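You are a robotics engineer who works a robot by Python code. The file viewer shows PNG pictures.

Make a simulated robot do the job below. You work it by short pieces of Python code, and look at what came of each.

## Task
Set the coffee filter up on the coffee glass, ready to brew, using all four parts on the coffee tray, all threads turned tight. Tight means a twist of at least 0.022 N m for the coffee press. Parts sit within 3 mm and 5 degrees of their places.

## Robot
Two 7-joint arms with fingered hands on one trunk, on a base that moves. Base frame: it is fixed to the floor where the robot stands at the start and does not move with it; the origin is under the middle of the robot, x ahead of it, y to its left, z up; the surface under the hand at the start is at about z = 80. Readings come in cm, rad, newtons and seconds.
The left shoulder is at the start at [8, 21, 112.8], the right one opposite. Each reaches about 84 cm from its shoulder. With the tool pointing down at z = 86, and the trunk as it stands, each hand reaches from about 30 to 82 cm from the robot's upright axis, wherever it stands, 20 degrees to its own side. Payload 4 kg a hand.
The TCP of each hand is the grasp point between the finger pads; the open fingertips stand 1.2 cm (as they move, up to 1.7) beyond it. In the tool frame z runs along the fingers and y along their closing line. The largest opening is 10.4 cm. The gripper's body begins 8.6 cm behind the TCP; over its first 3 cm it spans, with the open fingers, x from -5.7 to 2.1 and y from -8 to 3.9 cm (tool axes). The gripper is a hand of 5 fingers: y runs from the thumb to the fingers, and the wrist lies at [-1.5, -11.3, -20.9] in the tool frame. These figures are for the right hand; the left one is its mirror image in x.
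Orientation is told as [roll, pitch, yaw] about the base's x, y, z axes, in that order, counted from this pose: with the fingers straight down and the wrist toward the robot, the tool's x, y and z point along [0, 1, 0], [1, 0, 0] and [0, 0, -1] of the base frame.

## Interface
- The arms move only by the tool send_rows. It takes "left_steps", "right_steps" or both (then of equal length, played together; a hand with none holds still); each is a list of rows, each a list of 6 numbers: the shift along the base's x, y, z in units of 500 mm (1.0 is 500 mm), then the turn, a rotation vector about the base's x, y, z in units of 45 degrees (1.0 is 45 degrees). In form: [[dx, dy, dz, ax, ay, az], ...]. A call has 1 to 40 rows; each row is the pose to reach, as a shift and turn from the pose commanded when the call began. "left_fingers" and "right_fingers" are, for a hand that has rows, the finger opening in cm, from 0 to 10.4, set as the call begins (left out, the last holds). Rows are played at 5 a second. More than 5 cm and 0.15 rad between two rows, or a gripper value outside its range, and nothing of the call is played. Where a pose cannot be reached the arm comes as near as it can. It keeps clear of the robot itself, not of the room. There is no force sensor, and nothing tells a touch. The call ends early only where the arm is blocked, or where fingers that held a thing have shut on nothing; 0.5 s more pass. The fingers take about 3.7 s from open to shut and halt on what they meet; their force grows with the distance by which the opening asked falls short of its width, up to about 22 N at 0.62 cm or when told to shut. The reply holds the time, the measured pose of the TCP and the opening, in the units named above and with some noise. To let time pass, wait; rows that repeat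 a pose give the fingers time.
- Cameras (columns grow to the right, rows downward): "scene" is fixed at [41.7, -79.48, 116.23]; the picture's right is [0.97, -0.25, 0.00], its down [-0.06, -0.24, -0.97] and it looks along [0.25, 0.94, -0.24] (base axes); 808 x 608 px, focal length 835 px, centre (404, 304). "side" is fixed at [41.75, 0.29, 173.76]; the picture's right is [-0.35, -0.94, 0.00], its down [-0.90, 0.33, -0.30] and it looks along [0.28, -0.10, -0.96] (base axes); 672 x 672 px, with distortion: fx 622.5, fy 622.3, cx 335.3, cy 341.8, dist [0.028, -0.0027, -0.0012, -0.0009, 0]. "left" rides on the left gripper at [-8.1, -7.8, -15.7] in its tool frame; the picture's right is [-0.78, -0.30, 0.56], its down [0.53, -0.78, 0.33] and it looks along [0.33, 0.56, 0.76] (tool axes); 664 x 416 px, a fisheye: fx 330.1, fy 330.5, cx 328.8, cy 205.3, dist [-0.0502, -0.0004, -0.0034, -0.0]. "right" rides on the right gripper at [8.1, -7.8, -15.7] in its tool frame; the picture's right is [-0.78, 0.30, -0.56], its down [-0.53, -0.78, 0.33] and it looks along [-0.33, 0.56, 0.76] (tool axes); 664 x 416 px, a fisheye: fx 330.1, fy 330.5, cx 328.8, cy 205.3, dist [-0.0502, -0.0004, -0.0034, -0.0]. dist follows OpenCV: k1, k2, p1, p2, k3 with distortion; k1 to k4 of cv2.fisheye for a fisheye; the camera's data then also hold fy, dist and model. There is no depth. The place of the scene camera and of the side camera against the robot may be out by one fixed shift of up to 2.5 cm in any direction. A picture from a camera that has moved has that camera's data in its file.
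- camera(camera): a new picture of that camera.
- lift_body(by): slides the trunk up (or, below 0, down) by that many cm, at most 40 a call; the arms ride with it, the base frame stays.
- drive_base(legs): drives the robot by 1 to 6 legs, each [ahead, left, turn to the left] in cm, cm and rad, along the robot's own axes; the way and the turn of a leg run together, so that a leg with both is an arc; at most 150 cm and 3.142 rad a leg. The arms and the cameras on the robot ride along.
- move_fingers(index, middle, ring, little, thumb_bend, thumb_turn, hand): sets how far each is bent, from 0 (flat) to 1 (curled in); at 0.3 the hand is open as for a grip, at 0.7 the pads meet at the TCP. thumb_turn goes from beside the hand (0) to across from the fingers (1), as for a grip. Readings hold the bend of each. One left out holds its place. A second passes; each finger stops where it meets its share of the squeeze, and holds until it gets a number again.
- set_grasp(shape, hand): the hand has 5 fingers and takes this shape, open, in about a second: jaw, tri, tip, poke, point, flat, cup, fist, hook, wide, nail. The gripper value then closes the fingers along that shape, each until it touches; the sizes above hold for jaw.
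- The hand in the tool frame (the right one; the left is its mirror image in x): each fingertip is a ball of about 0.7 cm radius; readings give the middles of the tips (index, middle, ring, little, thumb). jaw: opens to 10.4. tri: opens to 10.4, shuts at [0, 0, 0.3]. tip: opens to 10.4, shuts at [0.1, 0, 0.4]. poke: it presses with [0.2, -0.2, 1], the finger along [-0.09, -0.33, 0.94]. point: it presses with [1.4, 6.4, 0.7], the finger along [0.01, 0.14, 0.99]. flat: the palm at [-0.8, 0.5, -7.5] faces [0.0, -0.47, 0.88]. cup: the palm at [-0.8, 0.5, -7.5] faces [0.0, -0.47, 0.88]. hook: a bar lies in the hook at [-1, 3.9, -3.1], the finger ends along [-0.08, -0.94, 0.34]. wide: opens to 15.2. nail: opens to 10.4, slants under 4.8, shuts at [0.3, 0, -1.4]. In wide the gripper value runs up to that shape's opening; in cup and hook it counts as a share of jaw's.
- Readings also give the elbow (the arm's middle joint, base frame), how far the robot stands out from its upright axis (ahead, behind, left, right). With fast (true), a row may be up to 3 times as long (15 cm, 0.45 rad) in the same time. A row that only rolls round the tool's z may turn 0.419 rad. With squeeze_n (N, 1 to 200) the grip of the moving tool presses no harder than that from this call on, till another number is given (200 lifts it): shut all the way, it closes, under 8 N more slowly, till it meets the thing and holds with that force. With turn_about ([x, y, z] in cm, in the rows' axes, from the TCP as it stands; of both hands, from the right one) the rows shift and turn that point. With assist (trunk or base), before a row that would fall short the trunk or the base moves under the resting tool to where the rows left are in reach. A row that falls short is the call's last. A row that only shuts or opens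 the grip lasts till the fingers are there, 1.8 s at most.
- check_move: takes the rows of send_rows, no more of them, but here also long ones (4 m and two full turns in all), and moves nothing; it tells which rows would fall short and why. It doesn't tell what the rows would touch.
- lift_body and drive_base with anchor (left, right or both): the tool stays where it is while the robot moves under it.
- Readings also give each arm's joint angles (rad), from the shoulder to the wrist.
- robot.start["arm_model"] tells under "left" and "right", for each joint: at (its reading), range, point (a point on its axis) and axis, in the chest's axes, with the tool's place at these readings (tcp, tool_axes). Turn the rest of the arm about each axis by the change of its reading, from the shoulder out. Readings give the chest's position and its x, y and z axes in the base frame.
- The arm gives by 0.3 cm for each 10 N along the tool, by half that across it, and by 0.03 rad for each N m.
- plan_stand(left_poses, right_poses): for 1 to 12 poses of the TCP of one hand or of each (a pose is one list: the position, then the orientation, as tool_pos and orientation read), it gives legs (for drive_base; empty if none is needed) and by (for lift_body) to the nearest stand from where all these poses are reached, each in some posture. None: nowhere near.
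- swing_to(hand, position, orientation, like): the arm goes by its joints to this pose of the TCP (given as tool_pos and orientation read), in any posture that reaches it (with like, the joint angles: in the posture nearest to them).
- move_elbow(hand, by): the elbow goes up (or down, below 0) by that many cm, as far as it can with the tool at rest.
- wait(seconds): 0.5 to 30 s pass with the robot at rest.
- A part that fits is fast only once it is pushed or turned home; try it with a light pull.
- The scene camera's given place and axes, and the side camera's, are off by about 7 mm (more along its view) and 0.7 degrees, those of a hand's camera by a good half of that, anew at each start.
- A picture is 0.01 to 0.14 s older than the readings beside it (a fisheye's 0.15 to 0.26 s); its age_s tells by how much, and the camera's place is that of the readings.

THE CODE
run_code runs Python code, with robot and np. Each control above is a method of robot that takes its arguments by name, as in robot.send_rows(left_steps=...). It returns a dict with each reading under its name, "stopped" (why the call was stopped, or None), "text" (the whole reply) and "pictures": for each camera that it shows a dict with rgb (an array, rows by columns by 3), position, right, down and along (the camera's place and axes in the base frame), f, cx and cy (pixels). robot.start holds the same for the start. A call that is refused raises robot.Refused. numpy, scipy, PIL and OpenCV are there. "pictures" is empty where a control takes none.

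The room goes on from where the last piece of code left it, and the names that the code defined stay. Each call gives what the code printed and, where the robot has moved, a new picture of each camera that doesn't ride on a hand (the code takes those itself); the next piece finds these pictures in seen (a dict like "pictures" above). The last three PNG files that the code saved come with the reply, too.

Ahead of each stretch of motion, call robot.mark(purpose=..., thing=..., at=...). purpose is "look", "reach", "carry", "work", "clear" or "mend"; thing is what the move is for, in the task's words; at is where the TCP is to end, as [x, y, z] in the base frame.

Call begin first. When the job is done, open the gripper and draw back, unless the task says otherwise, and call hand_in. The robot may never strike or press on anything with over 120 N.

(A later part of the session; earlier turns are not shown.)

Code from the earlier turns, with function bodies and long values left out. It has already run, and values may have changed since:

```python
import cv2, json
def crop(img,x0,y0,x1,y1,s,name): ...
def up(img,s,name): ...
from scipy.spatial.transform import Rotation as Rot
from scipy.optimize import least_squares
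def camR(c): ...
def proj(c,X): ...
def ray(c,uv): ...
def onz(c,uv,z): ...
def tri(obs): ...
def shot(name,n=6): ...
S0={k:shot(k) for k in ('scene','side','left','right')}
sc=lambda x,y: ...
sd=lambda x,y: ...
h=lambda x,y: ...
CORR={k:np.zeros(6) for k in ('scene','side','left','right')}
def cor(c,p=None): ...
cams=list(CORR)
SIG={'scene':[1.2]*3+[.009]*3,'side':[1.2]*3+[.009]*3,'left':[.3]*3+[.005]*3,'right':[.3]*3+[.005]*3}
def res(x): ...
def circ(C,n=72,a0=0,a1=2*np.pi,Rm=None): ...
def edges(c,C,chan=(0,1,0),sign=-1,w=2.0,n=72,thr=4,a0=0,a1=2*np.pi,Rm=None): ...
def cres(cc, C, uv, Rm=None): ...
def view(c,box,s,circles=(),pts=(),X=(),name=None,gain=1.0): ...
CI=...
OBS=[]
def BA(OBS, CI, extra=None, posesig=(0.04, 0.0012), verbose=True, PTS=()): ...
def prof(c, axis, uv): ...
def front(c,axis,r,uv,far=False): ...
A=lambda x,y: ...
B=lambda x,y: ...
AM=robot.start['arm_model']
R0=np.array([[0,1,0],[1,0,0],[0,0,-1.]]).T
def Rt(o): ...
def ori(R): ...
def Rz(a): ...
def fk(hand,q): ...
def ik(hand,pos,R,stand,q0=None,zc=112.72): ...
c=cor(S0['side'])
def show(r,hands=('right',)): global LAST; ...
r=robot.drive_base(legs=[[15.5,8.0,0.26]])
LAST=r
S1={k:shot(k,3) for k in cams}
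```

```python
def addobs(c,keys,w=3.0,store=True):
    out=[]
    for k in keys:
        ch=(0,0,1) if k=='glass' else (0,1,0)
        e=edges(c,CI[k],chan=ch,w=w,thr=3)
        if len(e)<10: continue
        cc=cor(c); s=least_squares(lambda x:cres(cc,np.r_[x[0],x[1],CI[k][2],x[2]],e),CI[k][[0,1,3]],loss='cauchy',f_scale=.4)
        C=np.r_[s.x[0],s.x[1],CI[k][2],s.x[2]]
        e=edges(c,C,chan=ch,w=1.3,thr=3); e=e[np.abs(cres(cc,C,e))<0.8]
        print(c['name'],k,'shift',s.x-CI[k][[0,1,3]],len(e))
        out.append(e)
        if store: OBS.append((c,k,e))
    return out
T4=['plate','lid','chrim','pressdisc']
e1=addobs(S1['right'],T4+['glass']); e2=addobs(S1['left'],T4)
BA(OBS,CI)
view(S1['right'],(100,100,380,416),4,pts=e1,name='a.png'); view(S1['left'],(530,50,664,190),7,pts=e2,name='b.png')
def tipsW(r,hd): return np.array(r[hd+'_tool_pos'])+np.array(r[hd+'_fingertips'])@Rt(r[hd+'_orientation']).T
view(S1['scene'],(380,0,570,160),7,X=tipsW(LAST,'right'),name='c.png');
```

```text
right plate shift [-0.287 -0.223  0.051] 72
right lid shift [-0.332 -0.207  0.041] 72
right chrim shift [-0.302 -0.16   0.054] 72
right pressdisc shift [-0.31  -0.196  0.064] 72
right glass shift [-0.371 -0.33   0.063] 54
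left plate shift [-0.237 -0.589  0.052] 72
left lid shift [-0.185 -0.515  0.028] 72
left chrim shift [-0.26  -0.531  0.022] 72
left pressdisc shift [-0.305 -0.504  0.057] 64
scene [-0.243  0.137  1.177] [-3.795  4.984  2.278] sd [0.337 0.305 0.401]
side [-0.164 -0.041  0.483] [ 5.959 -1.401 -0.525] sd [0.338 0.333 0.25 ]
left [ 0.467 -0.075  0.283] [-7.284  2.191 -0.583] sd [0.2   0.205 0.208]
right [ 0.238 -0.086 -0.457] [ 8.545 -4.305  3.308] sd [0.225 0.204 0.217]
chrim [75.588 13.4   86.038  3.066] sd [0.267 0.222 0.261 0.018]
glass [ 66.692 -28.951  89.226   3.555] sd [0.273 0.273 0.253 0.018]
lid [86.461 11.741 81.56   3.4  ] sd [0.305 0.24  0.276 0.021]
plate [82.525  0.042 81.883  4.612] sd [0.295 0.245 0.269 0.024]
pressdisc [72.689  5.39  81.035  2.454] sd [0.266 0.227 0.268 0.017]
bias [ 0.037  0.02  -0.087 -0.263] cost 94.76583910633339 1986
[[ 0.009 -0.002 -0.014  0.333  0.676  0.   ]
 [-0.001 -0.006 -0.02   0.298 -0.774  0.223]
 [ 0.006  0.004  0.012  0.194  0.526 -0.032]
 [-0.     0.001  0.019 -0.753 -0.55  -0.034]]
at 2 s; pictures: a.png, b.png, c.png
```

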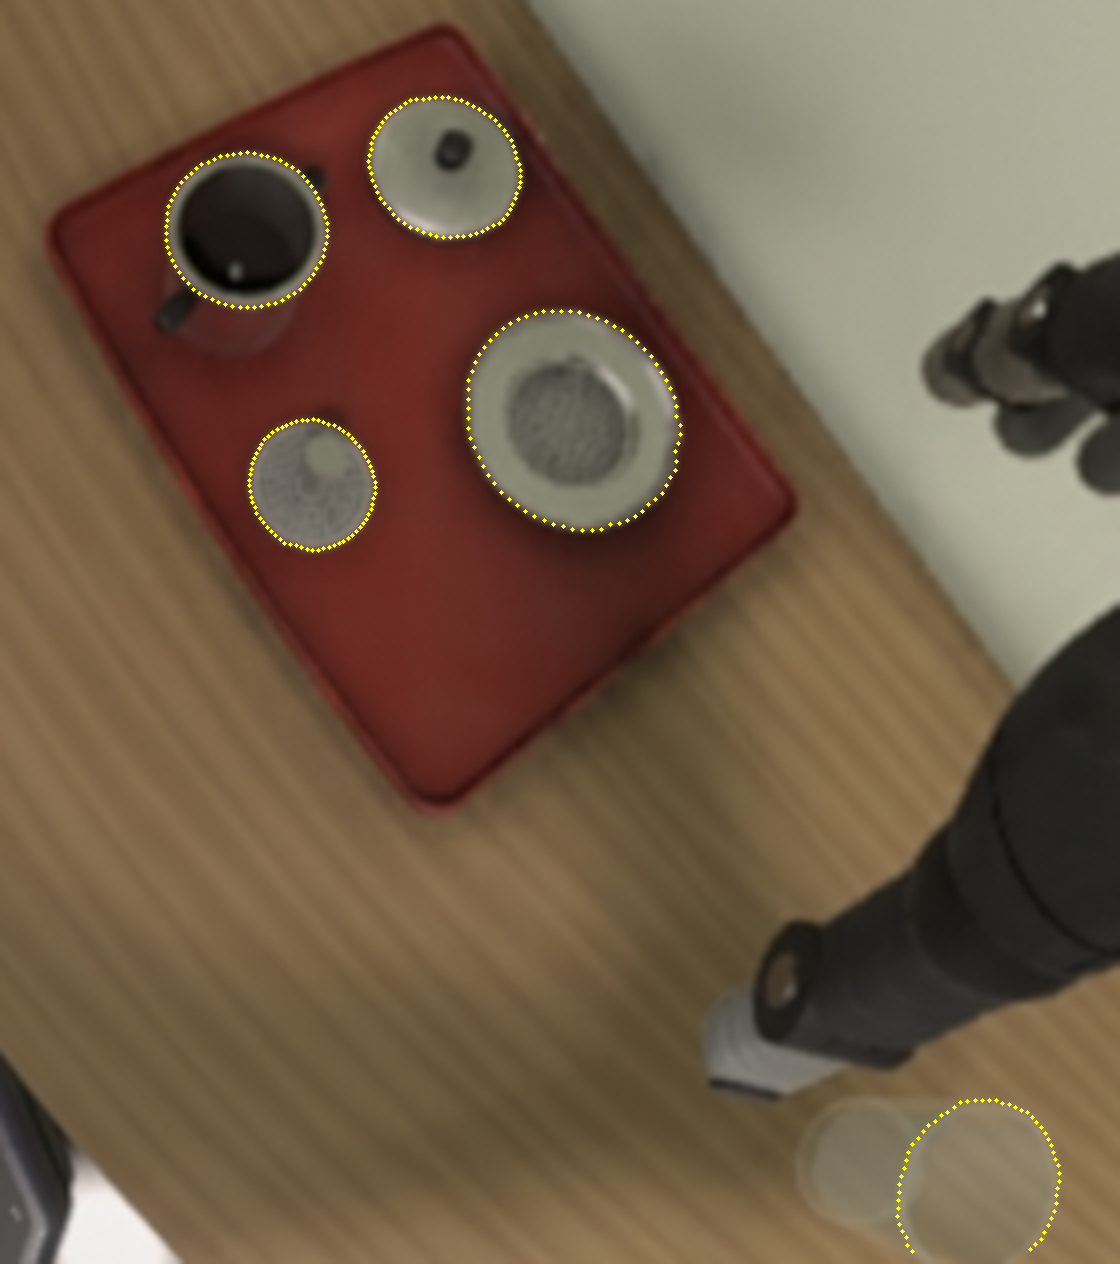

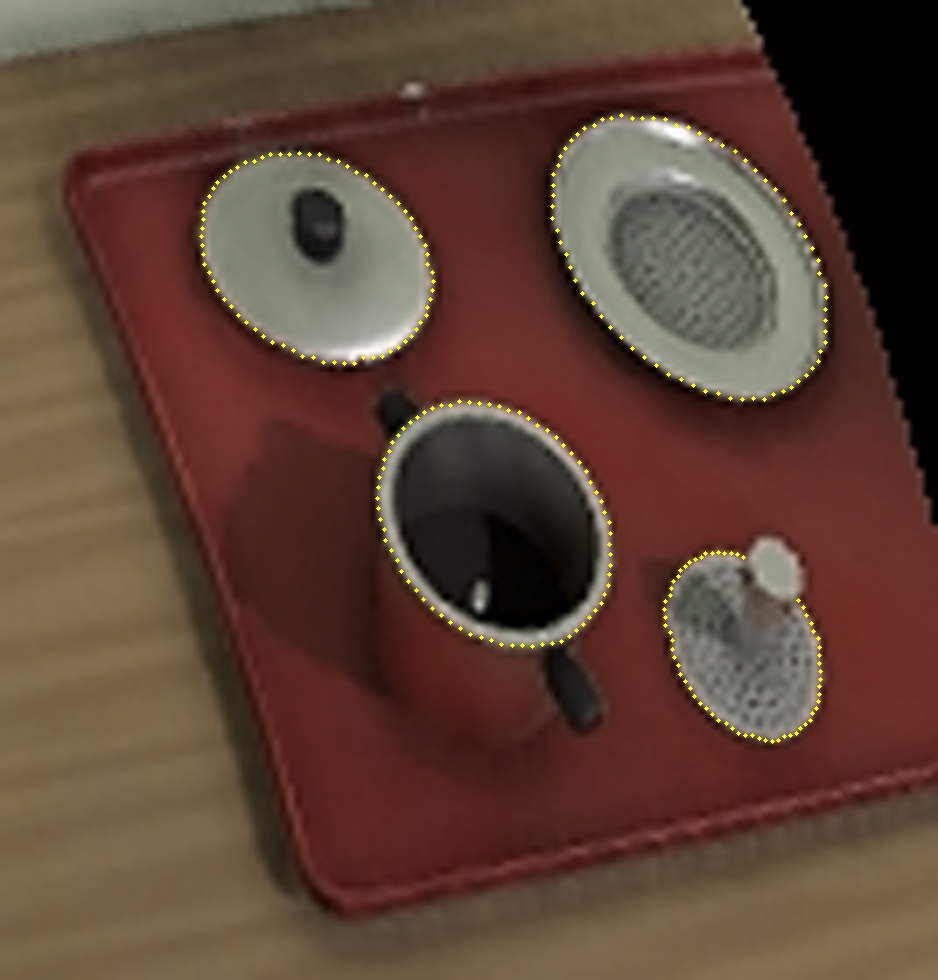

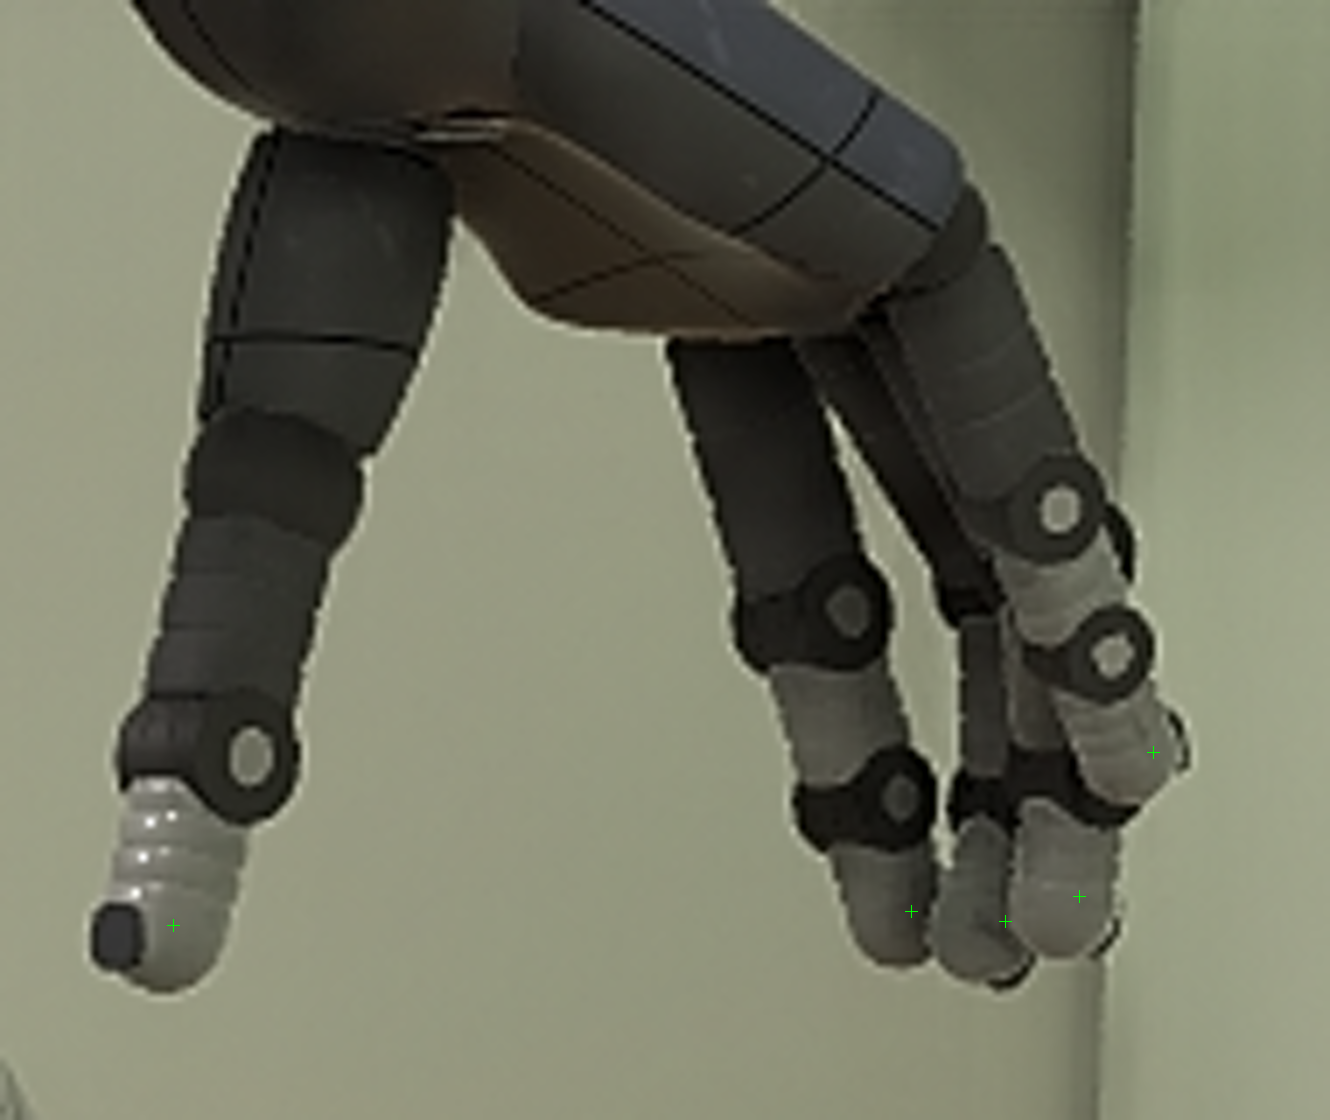

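```python
from scipy.spatial.transform import Slerp
from scipy.interpolate import PchipInterpolator
CMD={hd:[np.array(LAST[hd+'_tool_pos'],float),Rt([0,0,0.2565])] for hd in('left','right')}
def mkpath(hd,wps,v=4.0,w=0.13,n=None,ease=True):
    ps=[CMD[hd][0]]+[np.array(p,float) for p,R in wps]; Rs=[CMD[hd][1]]
    for p,R in wps: Rs.append(Rs[-1] if R is None else R)
    d=[max(np.linalg.norm(ps[i+1]-ps[i])/v,Rot.from_matrix(Rs[i+1]@Rs[i].T).magnitude()/w,1e-3) for i in range(len(wps))]
    T=np.r_[0,np.cumsum(d)]
    if n is None: n=int(np.ceil(T[-1]+(1.3 if ease else 0)))
    wt=np.ones(n)
    if ease and n>=3: wt[0]=.55; wt[-1]=.35; wt[-2]=.8 if n>3 else 1
    t=np.clip(np.cumsum(wt)/wt.sum()*T[-1],0,T[-1])
    return list(zip(PchipInterpolator(T,np.array(ps))(t),Slerp(T,Rot.from_matrix(Rs))(t).as_matrix()))
def rows(hd,path):
    p0,R_=CMD[hd]
    return [[float(x) for x in np.r_[(p-p0)/50,Rot.from_matrix(R@R_.T).as_rotvec()/(np.pi/4)]] for p,R in path]
def play(right=None,left=None,check=False,quiet=False,**kw):
    a={}
    if right is not None: a['right_steps']=rows('right',right)
    if left is not None: a['left_steps']=rows('left',left)
    if check:
        r=robot.check_move(**a); print('check:',r['text']); return r
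    r=robot.send_rows(**a,**kw)
    hs=[hd for hd,p in(('right',right),('left',left)) if p is not None]
    for hd,p in(('right',right),('left',left)):
        if p is None: continue
        if r['stopped'] is None: CMD[hd]=[np.array(p[-1][0]),np.array(p[-1][1])]
        else: CMD[hd]=[np.array(r[hd+'_tool_pos'],float),Rt(r[hd+'_orientation'])]
    global LAST
    if quiet and r['stopped'] is None: LAST={k:v for k,v in r.items() if k!='pictures'}
    else: show(r,hs)
    if r['stopped']: print(r['text'])
    for hd in hs: print('  ',hd,'meas-cmd',np.array(r[hd+'_tool_pos'])-CMD[hd][0],Rot.from_matrix(Rt(r[hd+'_orientation'])@CMD[hd][1].T).as_rotvec())
    return r
def Ry(deg): return Rt([0,0,np.radians(deg)])
pth=mkpath('right',[([82.4,0.0,88.0],Ry(60))])
play(right=pth+[(np.array([82.4,0,82.]),Ry(60))],check=True)
robot.mark(purpose='reach',thing='filter plate on the coffee tray',at=[82.5,0.0,82.0])
show(robot.set_grasp(shape='tri',hand='right'))
r=play(right=pth)
S2={k:shot(k,3) for k in ('right','scene')}
up(S2['right']['rgb'],2,'a.png')
view(S2['scene'],(490,250,670,440),6,X=tipsW(LAST,'right'),name='b.png');
```

```text
check: every row is in reach
right fingertips at the last pose, as now bent (base frame): [[84.6, 5.3, 81.7], [86.2, 4.5, 81.6], [87.6, 3.7, 82.0], [88.8, 2.7, 83.9], [79.3, -5.2, 81.8]]
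t 3.0 stopped None chest [14.51, 9.98, 112.81]
  right [66.64, -6.15, 112.46] [-0.001, 0.002, 0.255] gap 10.23 tri bend [0.31, 0.3, 0.92, 0.93, 0.3, 0.97]
   tips [[0.8, 5.87, 0.31], [-0.84, 5.9, 0.41], [-2.6, -0.68, -5.0], [-3.72, -1.01, -5.52], [0.04, -6.06, 0.23]]
   q [0.911, 1.506, -0.613, 1.756, 1.176, -2.014, 0.522] elbow [50.14, -27.44, 109.26]
t 5.9 stopped None chest [14.54, 9.99, 112.85]
  right [82.33, -0.02, 88.01] [0.001, 0.0, 1.046] gap 10.2 tri bend [0.31, 0.3, 0.95, 0.96, 0.3, 0.97]
   tips [[0.8, 5.87, 0.31], [-0.84, 5.9, 0.41], [-2.48, -0.78, -5.44], [-3.66, -0.81, -6.08], [0.04, -6.06, 0.23]]
   q [0.717, 1.19, -0.981, 1.012, 1.33, -1.309, -0.7] elbow [51.17, -22.08, 100.39]
  extra {"right joints allow a turn about the tool's z of": [2.793, -0.698]}
   right meas-cmd [-0.07 -0.02  0.01] [ 0.001  0.001 -0.001]
at 6 s; pictures: scene, side, a.png, b.png
```

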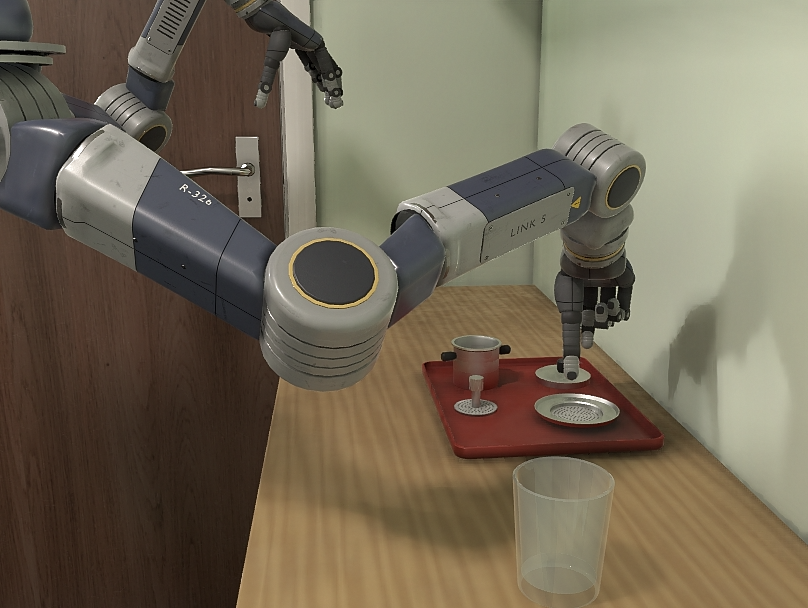

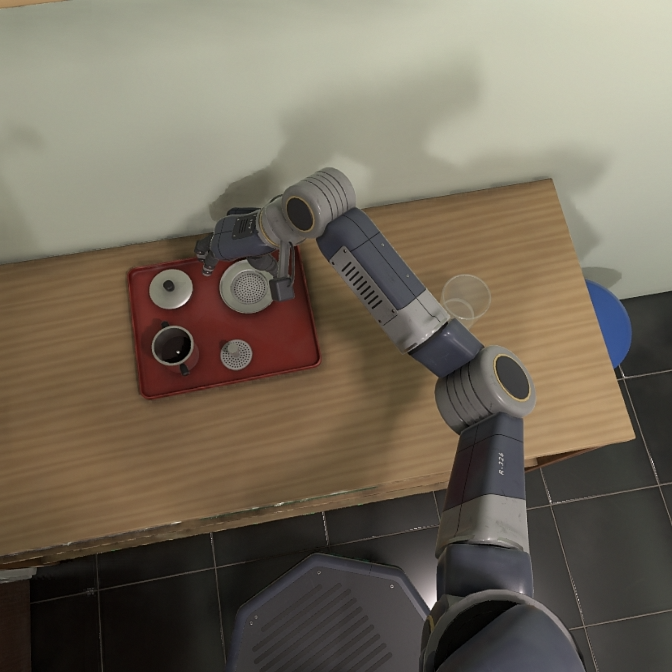

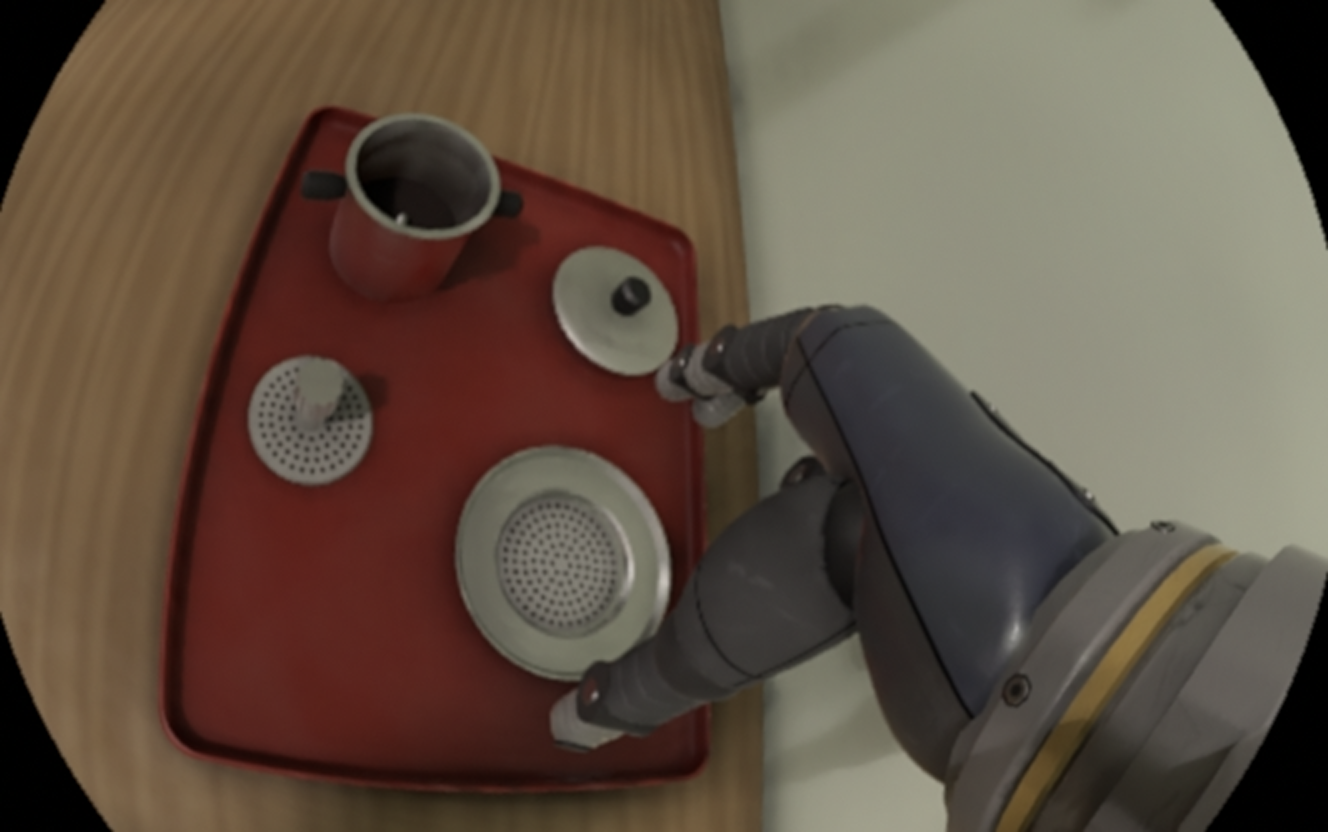

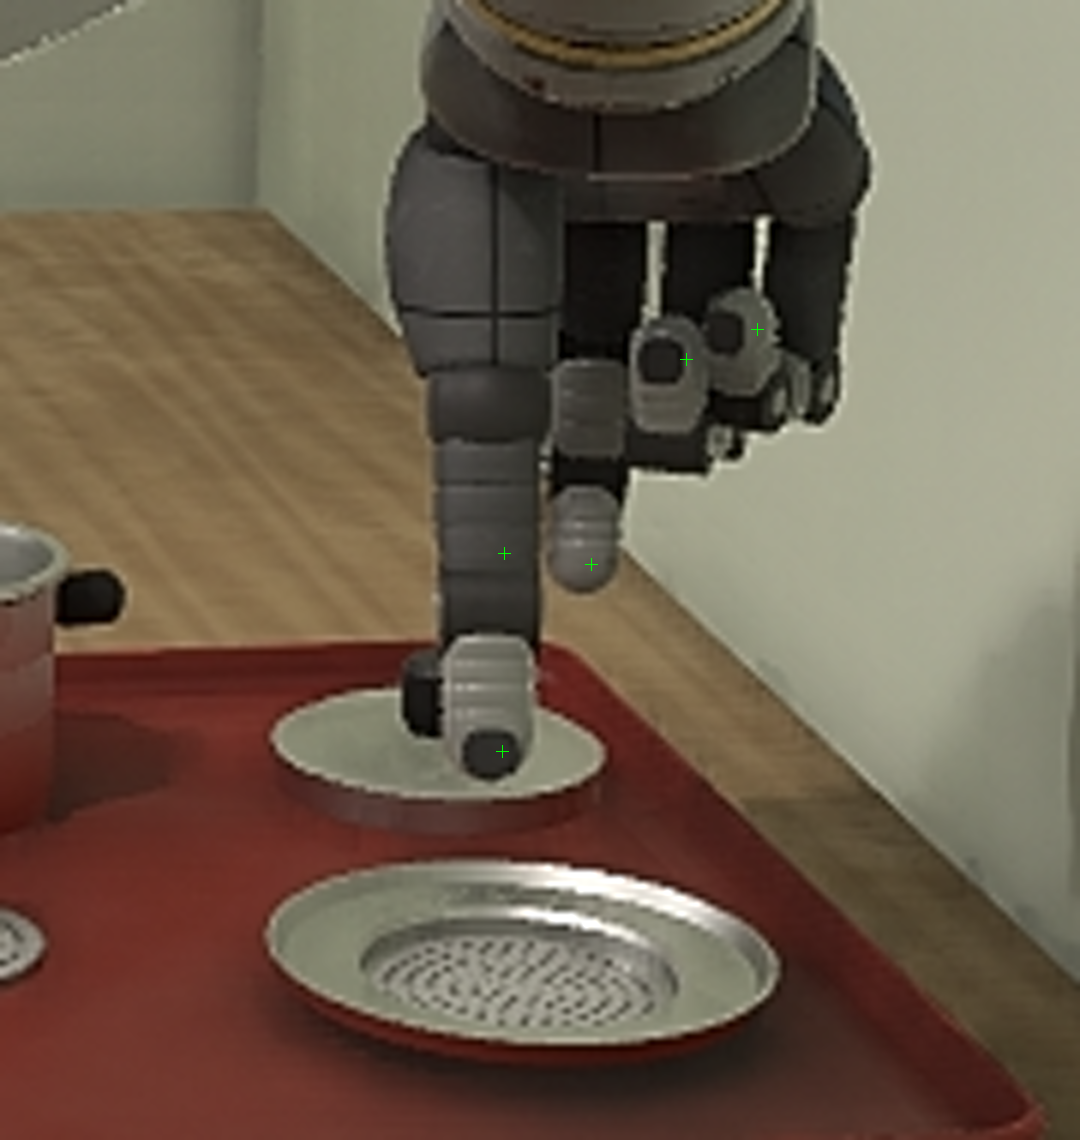

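```python
R2=dict(LAST)
e1=addobs(S2['right'],T4,w=5)
JAW=np.array([[0.6,5.85,0.3],[-1.1,5.92,0.4],[-2.8,5.97,0],[-4.3,5.7,-1.9],[0,-5.98,0.2]])
W1=np.array([66.635,-6.13,112.475])+JAW@Rt([-.001,.002,.256]).T
W2=tipsW(R2,'right')
PTS=[(S1['scene'],W1[i],np.array([380+x/7,y/7]),0.9) for i,(x,y) in enumerate([(897,917),(982,932),(1061,905),(1127,752),(166,930)])]
PTS+=[(S2['scene'],W2[i],np.array([490+x/6,250+y/6]),0.7) for i,(x,y) in [(1,(583,558)),(4,(488,736))]]
BA(OBS,CI)
print([ (proj(cor(c),X)[0]-uv).round(1) for c,X,uv,s in PTS])
BA(OBS,CI,PTS=PTS)
print([ (proj(cor(c),X)[0]-uv).round(1) for c,X,uv,s in PTS])
view(S2['right'],(210,130,420,390),5,pts=e1,X=W2,name='a.png')
W0=np.array([46.64,-28.74,112.46])+JAW@Rt([0,0,0]).T
view(S0['scene'],(130,60,400,180),5,X=np.r_[W0,tipsW(robot.start,'left')],name='b.png');
```

```text
right plate shift [ 0.188 -0.001 -0.013] 63
right lid shift [ 0.15  -0.072 -0.008] 70
right chrim shift [ 0.233 -0.04  -0.014] 72
right pressdisc shift [ 0.222 -0.027 -0.012] 72
scene [-0.064  0.11   1.29 ] [-4.34   3.908  1.839] sd [0.255 0.279 0.28 ]
side [-0.443 -0.046  0.389] [ 6.499 -0.688 -1.9  ] sd [0.303 0.269 0.233]
left [ 0.281 -0.045  0.405] [-8.14   1.949 -1.901] sd [0.159 0.135 0.183]
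right [ 0.116 -0.24  -0.477] [10.03  -2.921  1.849] sd [0.147 0.133 0.178]
chrim [75.727 13.627 85.955  3.049] sd [0.103 0.105 0.226 0.011]
glass [ 66.865 -28.82   89.171   3.547] sd [0.141 0.138 0.235 0.014]
lid [86.626 11.972 81.457  3.385] sd [0.123 0.12  0.234 0.013]
plate [82.699  0.247 81.792  4.602] sd [0.123 0.121 0.232 0.015]
pressdisc [72.83   5.582 80.938  2.434] sd [0.104 0.106 0.23  0.01 ]
bias [-0.044 -0.109 -0.19  -0.356] cost 109.40750461619447 2269
[[ 0.012  0.    -0.018  0.32   0.949  0.022]
 [ 0.002  0.004 -0.021 -0.206 -0.933  0.32 ]
 [ 0.001 -0.008  0.034  0.176  0.329  0.062]
 [-0.007 -0.001  0.025 -0.788 -0.836 -0.131]
 [-0.     0.    -0.021  0.608  0.437 -0.276]]
[array([ 2.5, -0.9]), array([ 2.1, -1.2]), array([ 3. , -1.1]), array([ 2.7, -0.7]), array([-0.1, -0.7]), array([1. , 0.9]), array([1.8, 2.5])]
scene [-0.028  0.209  0.632] [-3.844  4.169  3.646] sd [0.175 0.142 0.155]
side [-0.329 -0.038  0.239] [ 7.356 -0.846 -1.527] sd [0.296 0.251 0.122]
left [ 0.315 -0.089  0.37 ] [-8.022  1.302 -1.696] sd [0.124 0.115 0.122]
right [ 0.2   -0.11  -0.447] [10.481 -2.695  2.495] sd [0.066 0.088 0.075]
chrim [75.829 13.563 85.85   3.064] sd [0.049 0.092 0.058 0.01 ]
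glass [ 66.94  -29.033  89.011   3.57 ] sd [0.09  0.089 0.072 0.011]
lid [86.78  11.906 81.32   3.403] sd [0.056 0.104 0.066 0.011]
plate [82.843  0.136 81.636  4.628] sd [0.054 0.097 0.062 0.011]
pressdisc [72.922  5.494 80.802  2.447] sd [0.048 0.088 0.061 0.009]
bias [-0.085 -0.069 -0.153 -0.325] cost 115.92290640079484 2283
[[ 0.019 -0.    -0.021  0.355  1.3    0.154]
 [ 0.014  0.012 -0.026 -0.483 -0.694  0.508]
 [ 0.005 -0.027  0.033  0.847  0.432  0.178]
 [-0.013 -0.002  0.027 -0.817 -1.225 -0.252]
 [-0.015  0.013 -0.015  0.24   0.107 -0.542]]
[array([ 0.6, -0.3]), array([ 0.1, -0.6]), array([ 0.9, -0.5]), array([0.4, 0.1]), array([-1.1,  0.1]), array([-0.7, -0.1]), array([0. , 1.1])]
at 6 s; pictures: a.png, b.png
```

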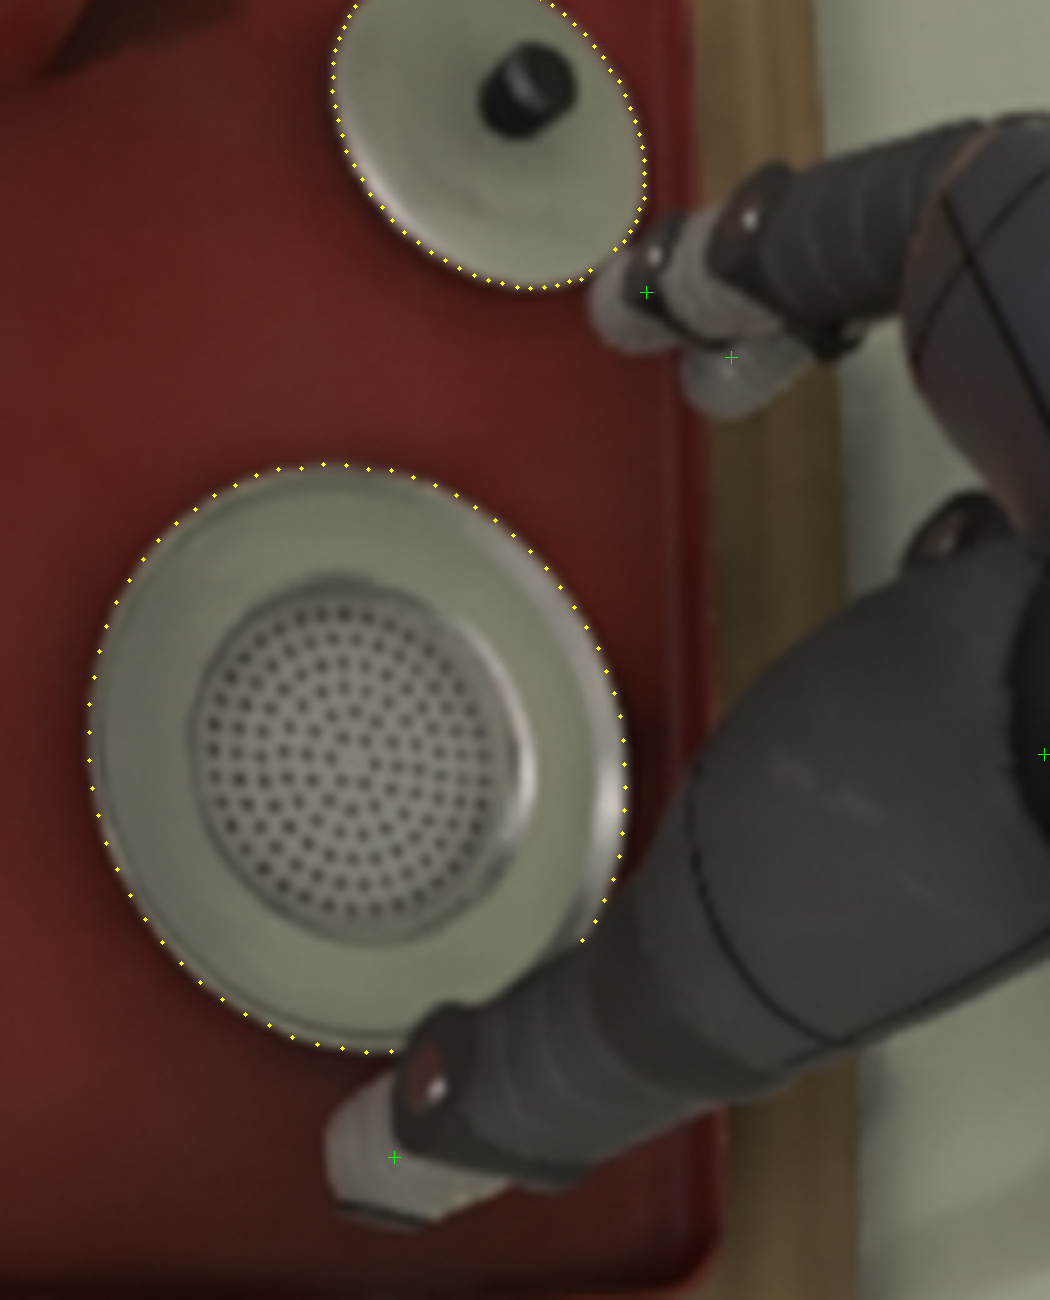

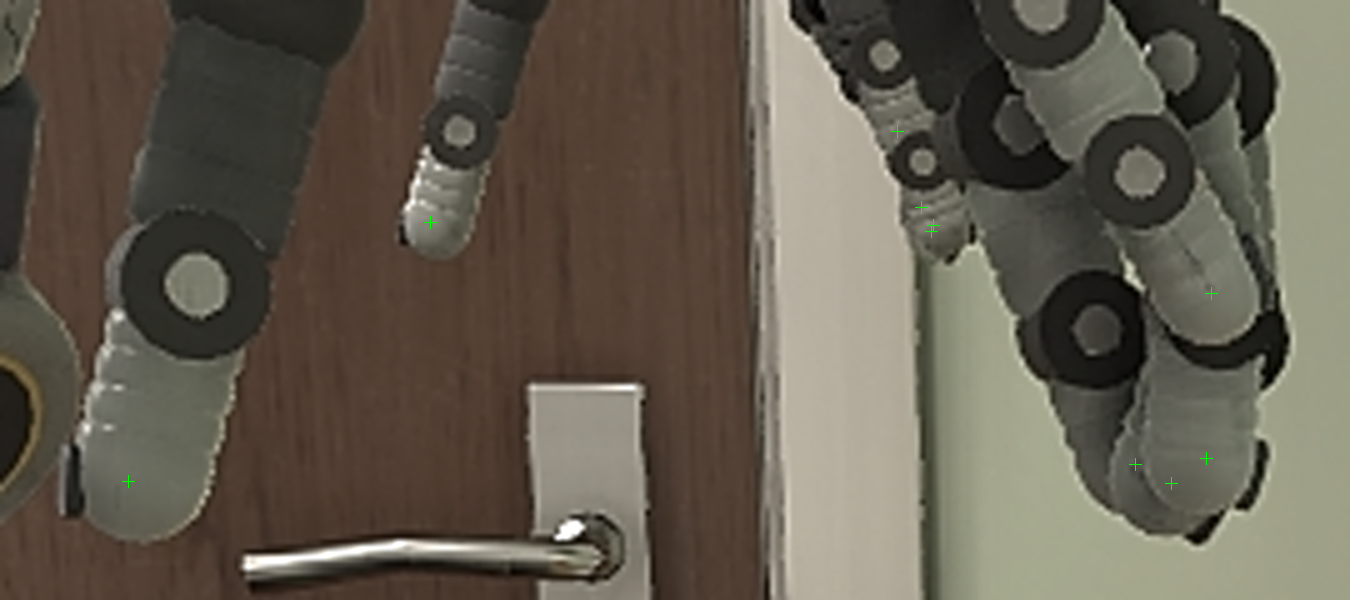

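```python
r=play(right=mkpath('right',[([82.86,0.17,84.5],None),([82.88,0.18,81.87],None)],v=2.5))
S3={k:shot(k,3) for k in ('right','scene')}; R3=dict(LAST)
e1=addobs(S3['right'],T4,w=5)
view(S3['right'],(100,0,460,416),3,pts=e1,X=tipsW(LAST,'right'),name='a.png')
view(S3['scene'],(510,340,650,460),8,X=tipsW(LAST,'right'),circles=[CI['plate']],name='b.png');
```

```text
t 7.2 stopped None chest [14.55, 10.0, 112.85]
  right [82.77, 0.13, 81.9] [0.001, 0.0, 1.046] gap 10.2 tri bend [0.31, 0.3, 0.95, 0.96, 0.3, 0.97]
   tips [[0.8, 5.87, 0.31], [-0.84, 5.9, 0.41], [-2.48, -0.78, -5.44], [-3.66, -0.81, -6.08], [0.04, -6.06, 0.23]]
   q [0.691, 1.094, -0.988, 0.93, 1.293, -1.215, -0.798] elbow [50.16, -20.82, 98.45]
  extra {"right joints allow a turn about the tool's z of": [2.618, -0.698]}
   right meas-cmd [-0.11 -0.05  0.03] [ 0.001  0.001 -0.001]
right plate shift [ 0.009  0.141 -0.027] 46
right lid shift [-0.047  0.051 -0.004] 72
right chrim shift [ 0.057 -0.02  -0.018] 61
right pressdisc shift [ 0.086  0.068 -0.013] 62
at 7 s; pictures: scene, side, a.png, b.png
```

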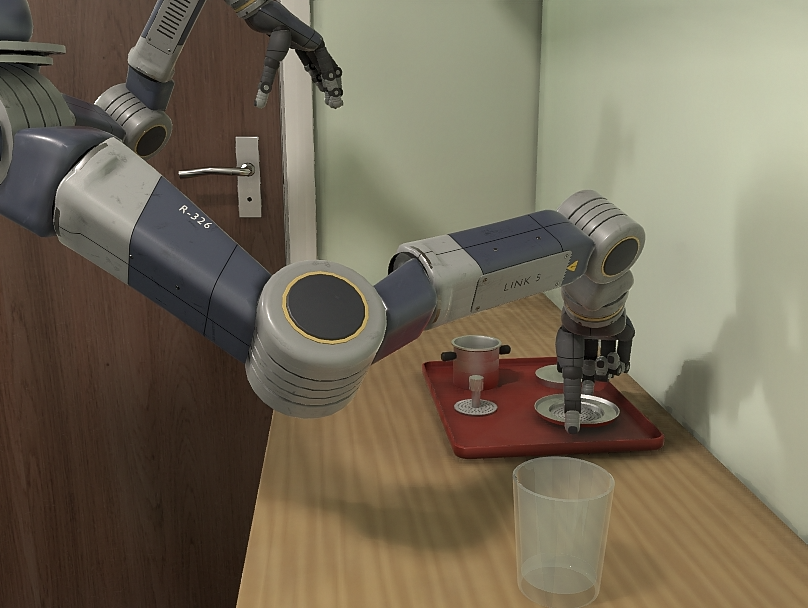

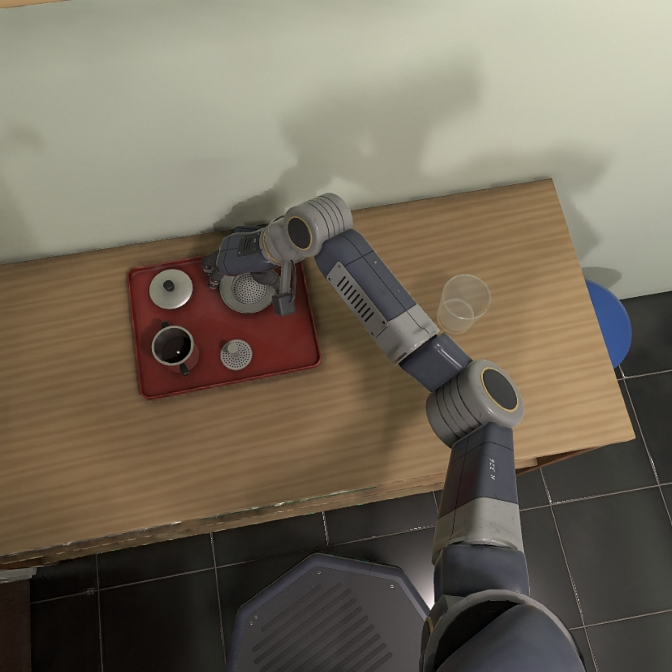

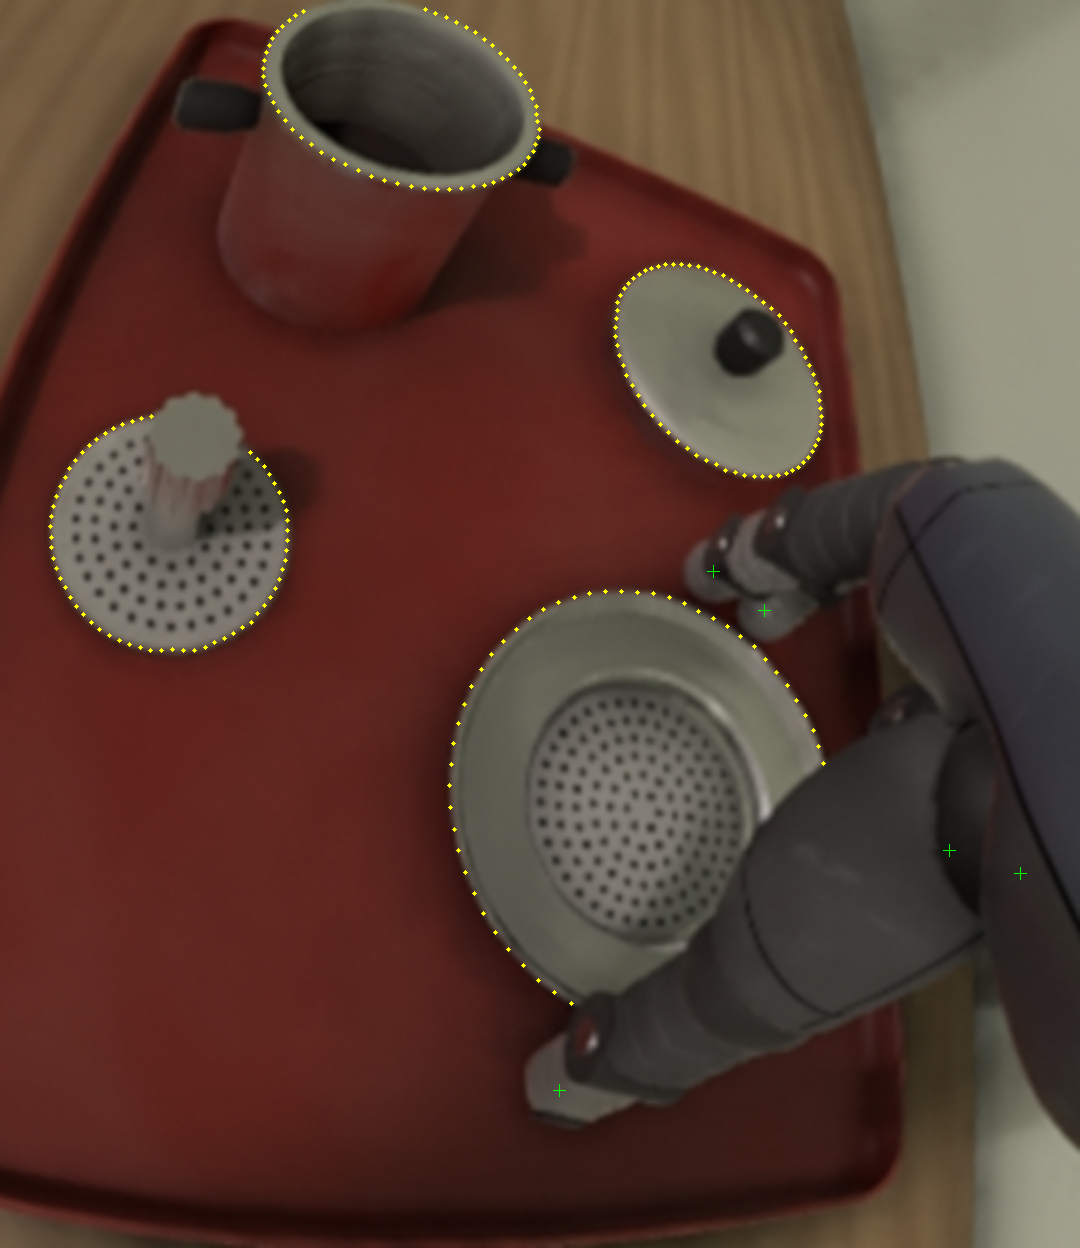

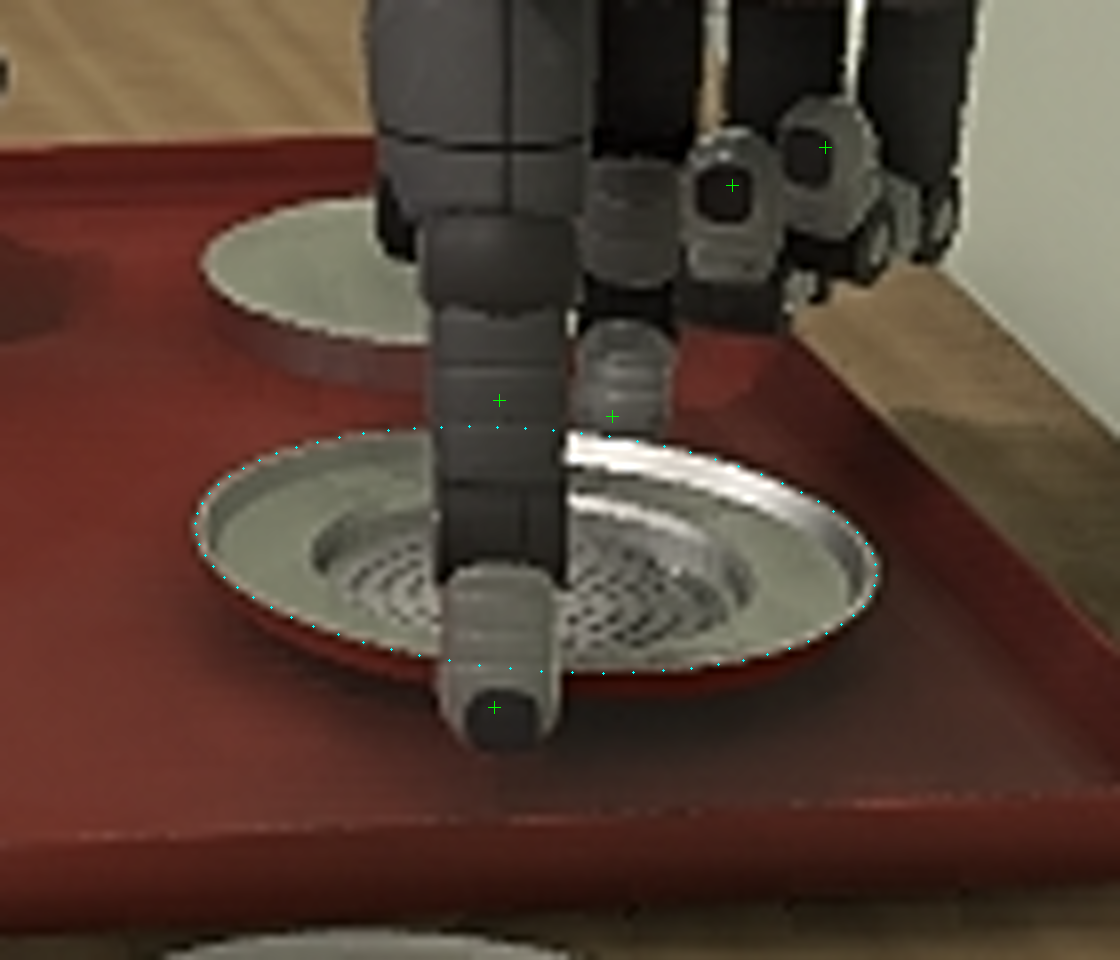

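```python
JV=JAW+np.array([[0,-.12,0]]*4+[[0,.17,0]])
W1=np.array([66.635,-6.13,112.475])+JV@Rt([-.001,.002,.256]).T
W0=np.array([46.64,-28.74,112.46])+JV@Rt([0,0,0]).T
TV=np.array([[.8,5.73,.3],[-.84,5.78,.4],[0,0,0],[0,0,0],[0,-5.83,.2]])
W2=np.array(R2['right_tool_pos'])+TV@Rt(R2['right_orientation']).T
WL=np.array([52.48,22.38,114.46])+np.array([0,-5.81,.2])@Rt([0,.001,-.002]).T
PTS=[(S1['scene'],W1[i],np.array([380+x/7,y/7]),1.2) for i,(x,y) in enumerate([(897,917),(982,932),(1061,905),(1127,752),(166,930)])]
PTS+=[(S2['scene'],W2[i],np.array([490+x/6,250+y/6]),0.8) for i,(x,y) in [(1,(583,558)),(4,(488,738))]]
PTS+=[(S0['scene'],W0[4],np.array([130+145/5,60+478/5]),1.2),(S0['scene'],W0[2],np.array([130+1198/5,60+460/5]),1.4),(S0['scene'],WL,np.array([130+438/5,60+227/5]),.8)]
BA(OBS,CI,PTS=PTS)
print([ (proj(cor(c),X)[0]-uv).round(1) for c,X,uv,s in PTS])
def hold(hd='right',n=1): return [(CMD[hd][0].copy(),CMD[hd][1].copy())]*n
r=play(right=hold(),right_fingers=0,squeeze_n=8)
S4={k:shot(k,3) for k in ('right','scene')}
view(S4['right'],(220,140,420,400),4,X=tipsW(LAST,'right'),circles=[CI['plate']],name='a.png')
view(S4['scene'],(510,340,650,460),8,X=tipsW(LAST,'right'),circles=[CI['plate']],name='b.png');
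```

```text
scene [0.022 0.235 0.653] [-3.438  3.385  1.932] sd [0.105 0.089 0.12 ]
side [-0.326 -0.077  0.075] [ 6.959 -1.4   -2.224] sd [0.292 0.242 0.113]
left [ 0.215 -0.045  0.349] [-8.163  1.178 -2.303] sd [0.12  0.108 0.12 ]
right [ 0.209 -0.116 -0.551] [11.542 -2.19   2.213] sd [0.055 0.071 0.068]
chrim [75.84  13.653 85.87   3.06 ] sd [0.046 0.078 0.056 0.008]
glass [ 66.967 -29.02   89.029   3.566] sd [0.063 0.078 0.061 0.01 ]
lid [86.798 12.004 81.344  3.398] sd [0.053 0.086 0.064 0.01 ]
plate [82.869  0.211 81.657  4.626] sd [0.051 0.08  0.061 0.01 ]
pressdisc [72.937  5.566 80.803  2.44 ] sd [0.044 0.076 0.058 0.007]
bias [-0.12  -0.129 -0.19  -0.38 ] cost 132.81179595662113 2536
[[ 0.022  0.001 -0.025  0.369  1.495  0.153]
 [ 0.012  0.02  -0.024 -0.836 -0.808  0.277]
 [-0.004 -0.035  0.04   1.072 -0.069  0.088]
 [-0.018 -0.001  0.031 -0.839 -1.428 -0.286]
 [-0.01  -0.023  0.074  0.693  0.059 -0.606]
 [ 0.005  0.035 -0.1   -0.264  0.692  0.368]]
[array([ 0. , -0.1]), array([-0.5, -0.4]), array([ 0.3, -0.3]), array([-0.2,  0.3]), array([1. , 0.1]), array([-0.5,  0.5]), array([0.7, 0.2]), array([-0.2,  0.2]), array([-0.3, -0.4]), array([-0.3, -0.5])]
t 8.7 stopped None chest [14.51, 10.01, 112.86]
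  right [82.79, 0.09, 82.13] [0.0, -0.001, 1.046] gap 8.23 tri bend [0.38, 0.38, 0.98, 0.99, 0.39, 0.99]
   tips [[0.89, 4.92, 0.47], [-0.83, 4.87, 0.38], [-2.55, -0.74, -6.08], [-3.57, -0.63, -6.62], [-0.09, -4.93, 0.25]]
   q [0.689, 1.098, -0.986, 0.93, 1.293, -1.216, -0.794] elbow [50.39, -20.79, 97.99]
  extra {"right joints allow a turn about the tool's z of": [2.618, -0.698]}
   right meas-cmd [-0.09 -0.09  0.26] [ 0.001 -0.001 -0.001]
at 9 s; pictures: scene, side, a.png, b.png
```

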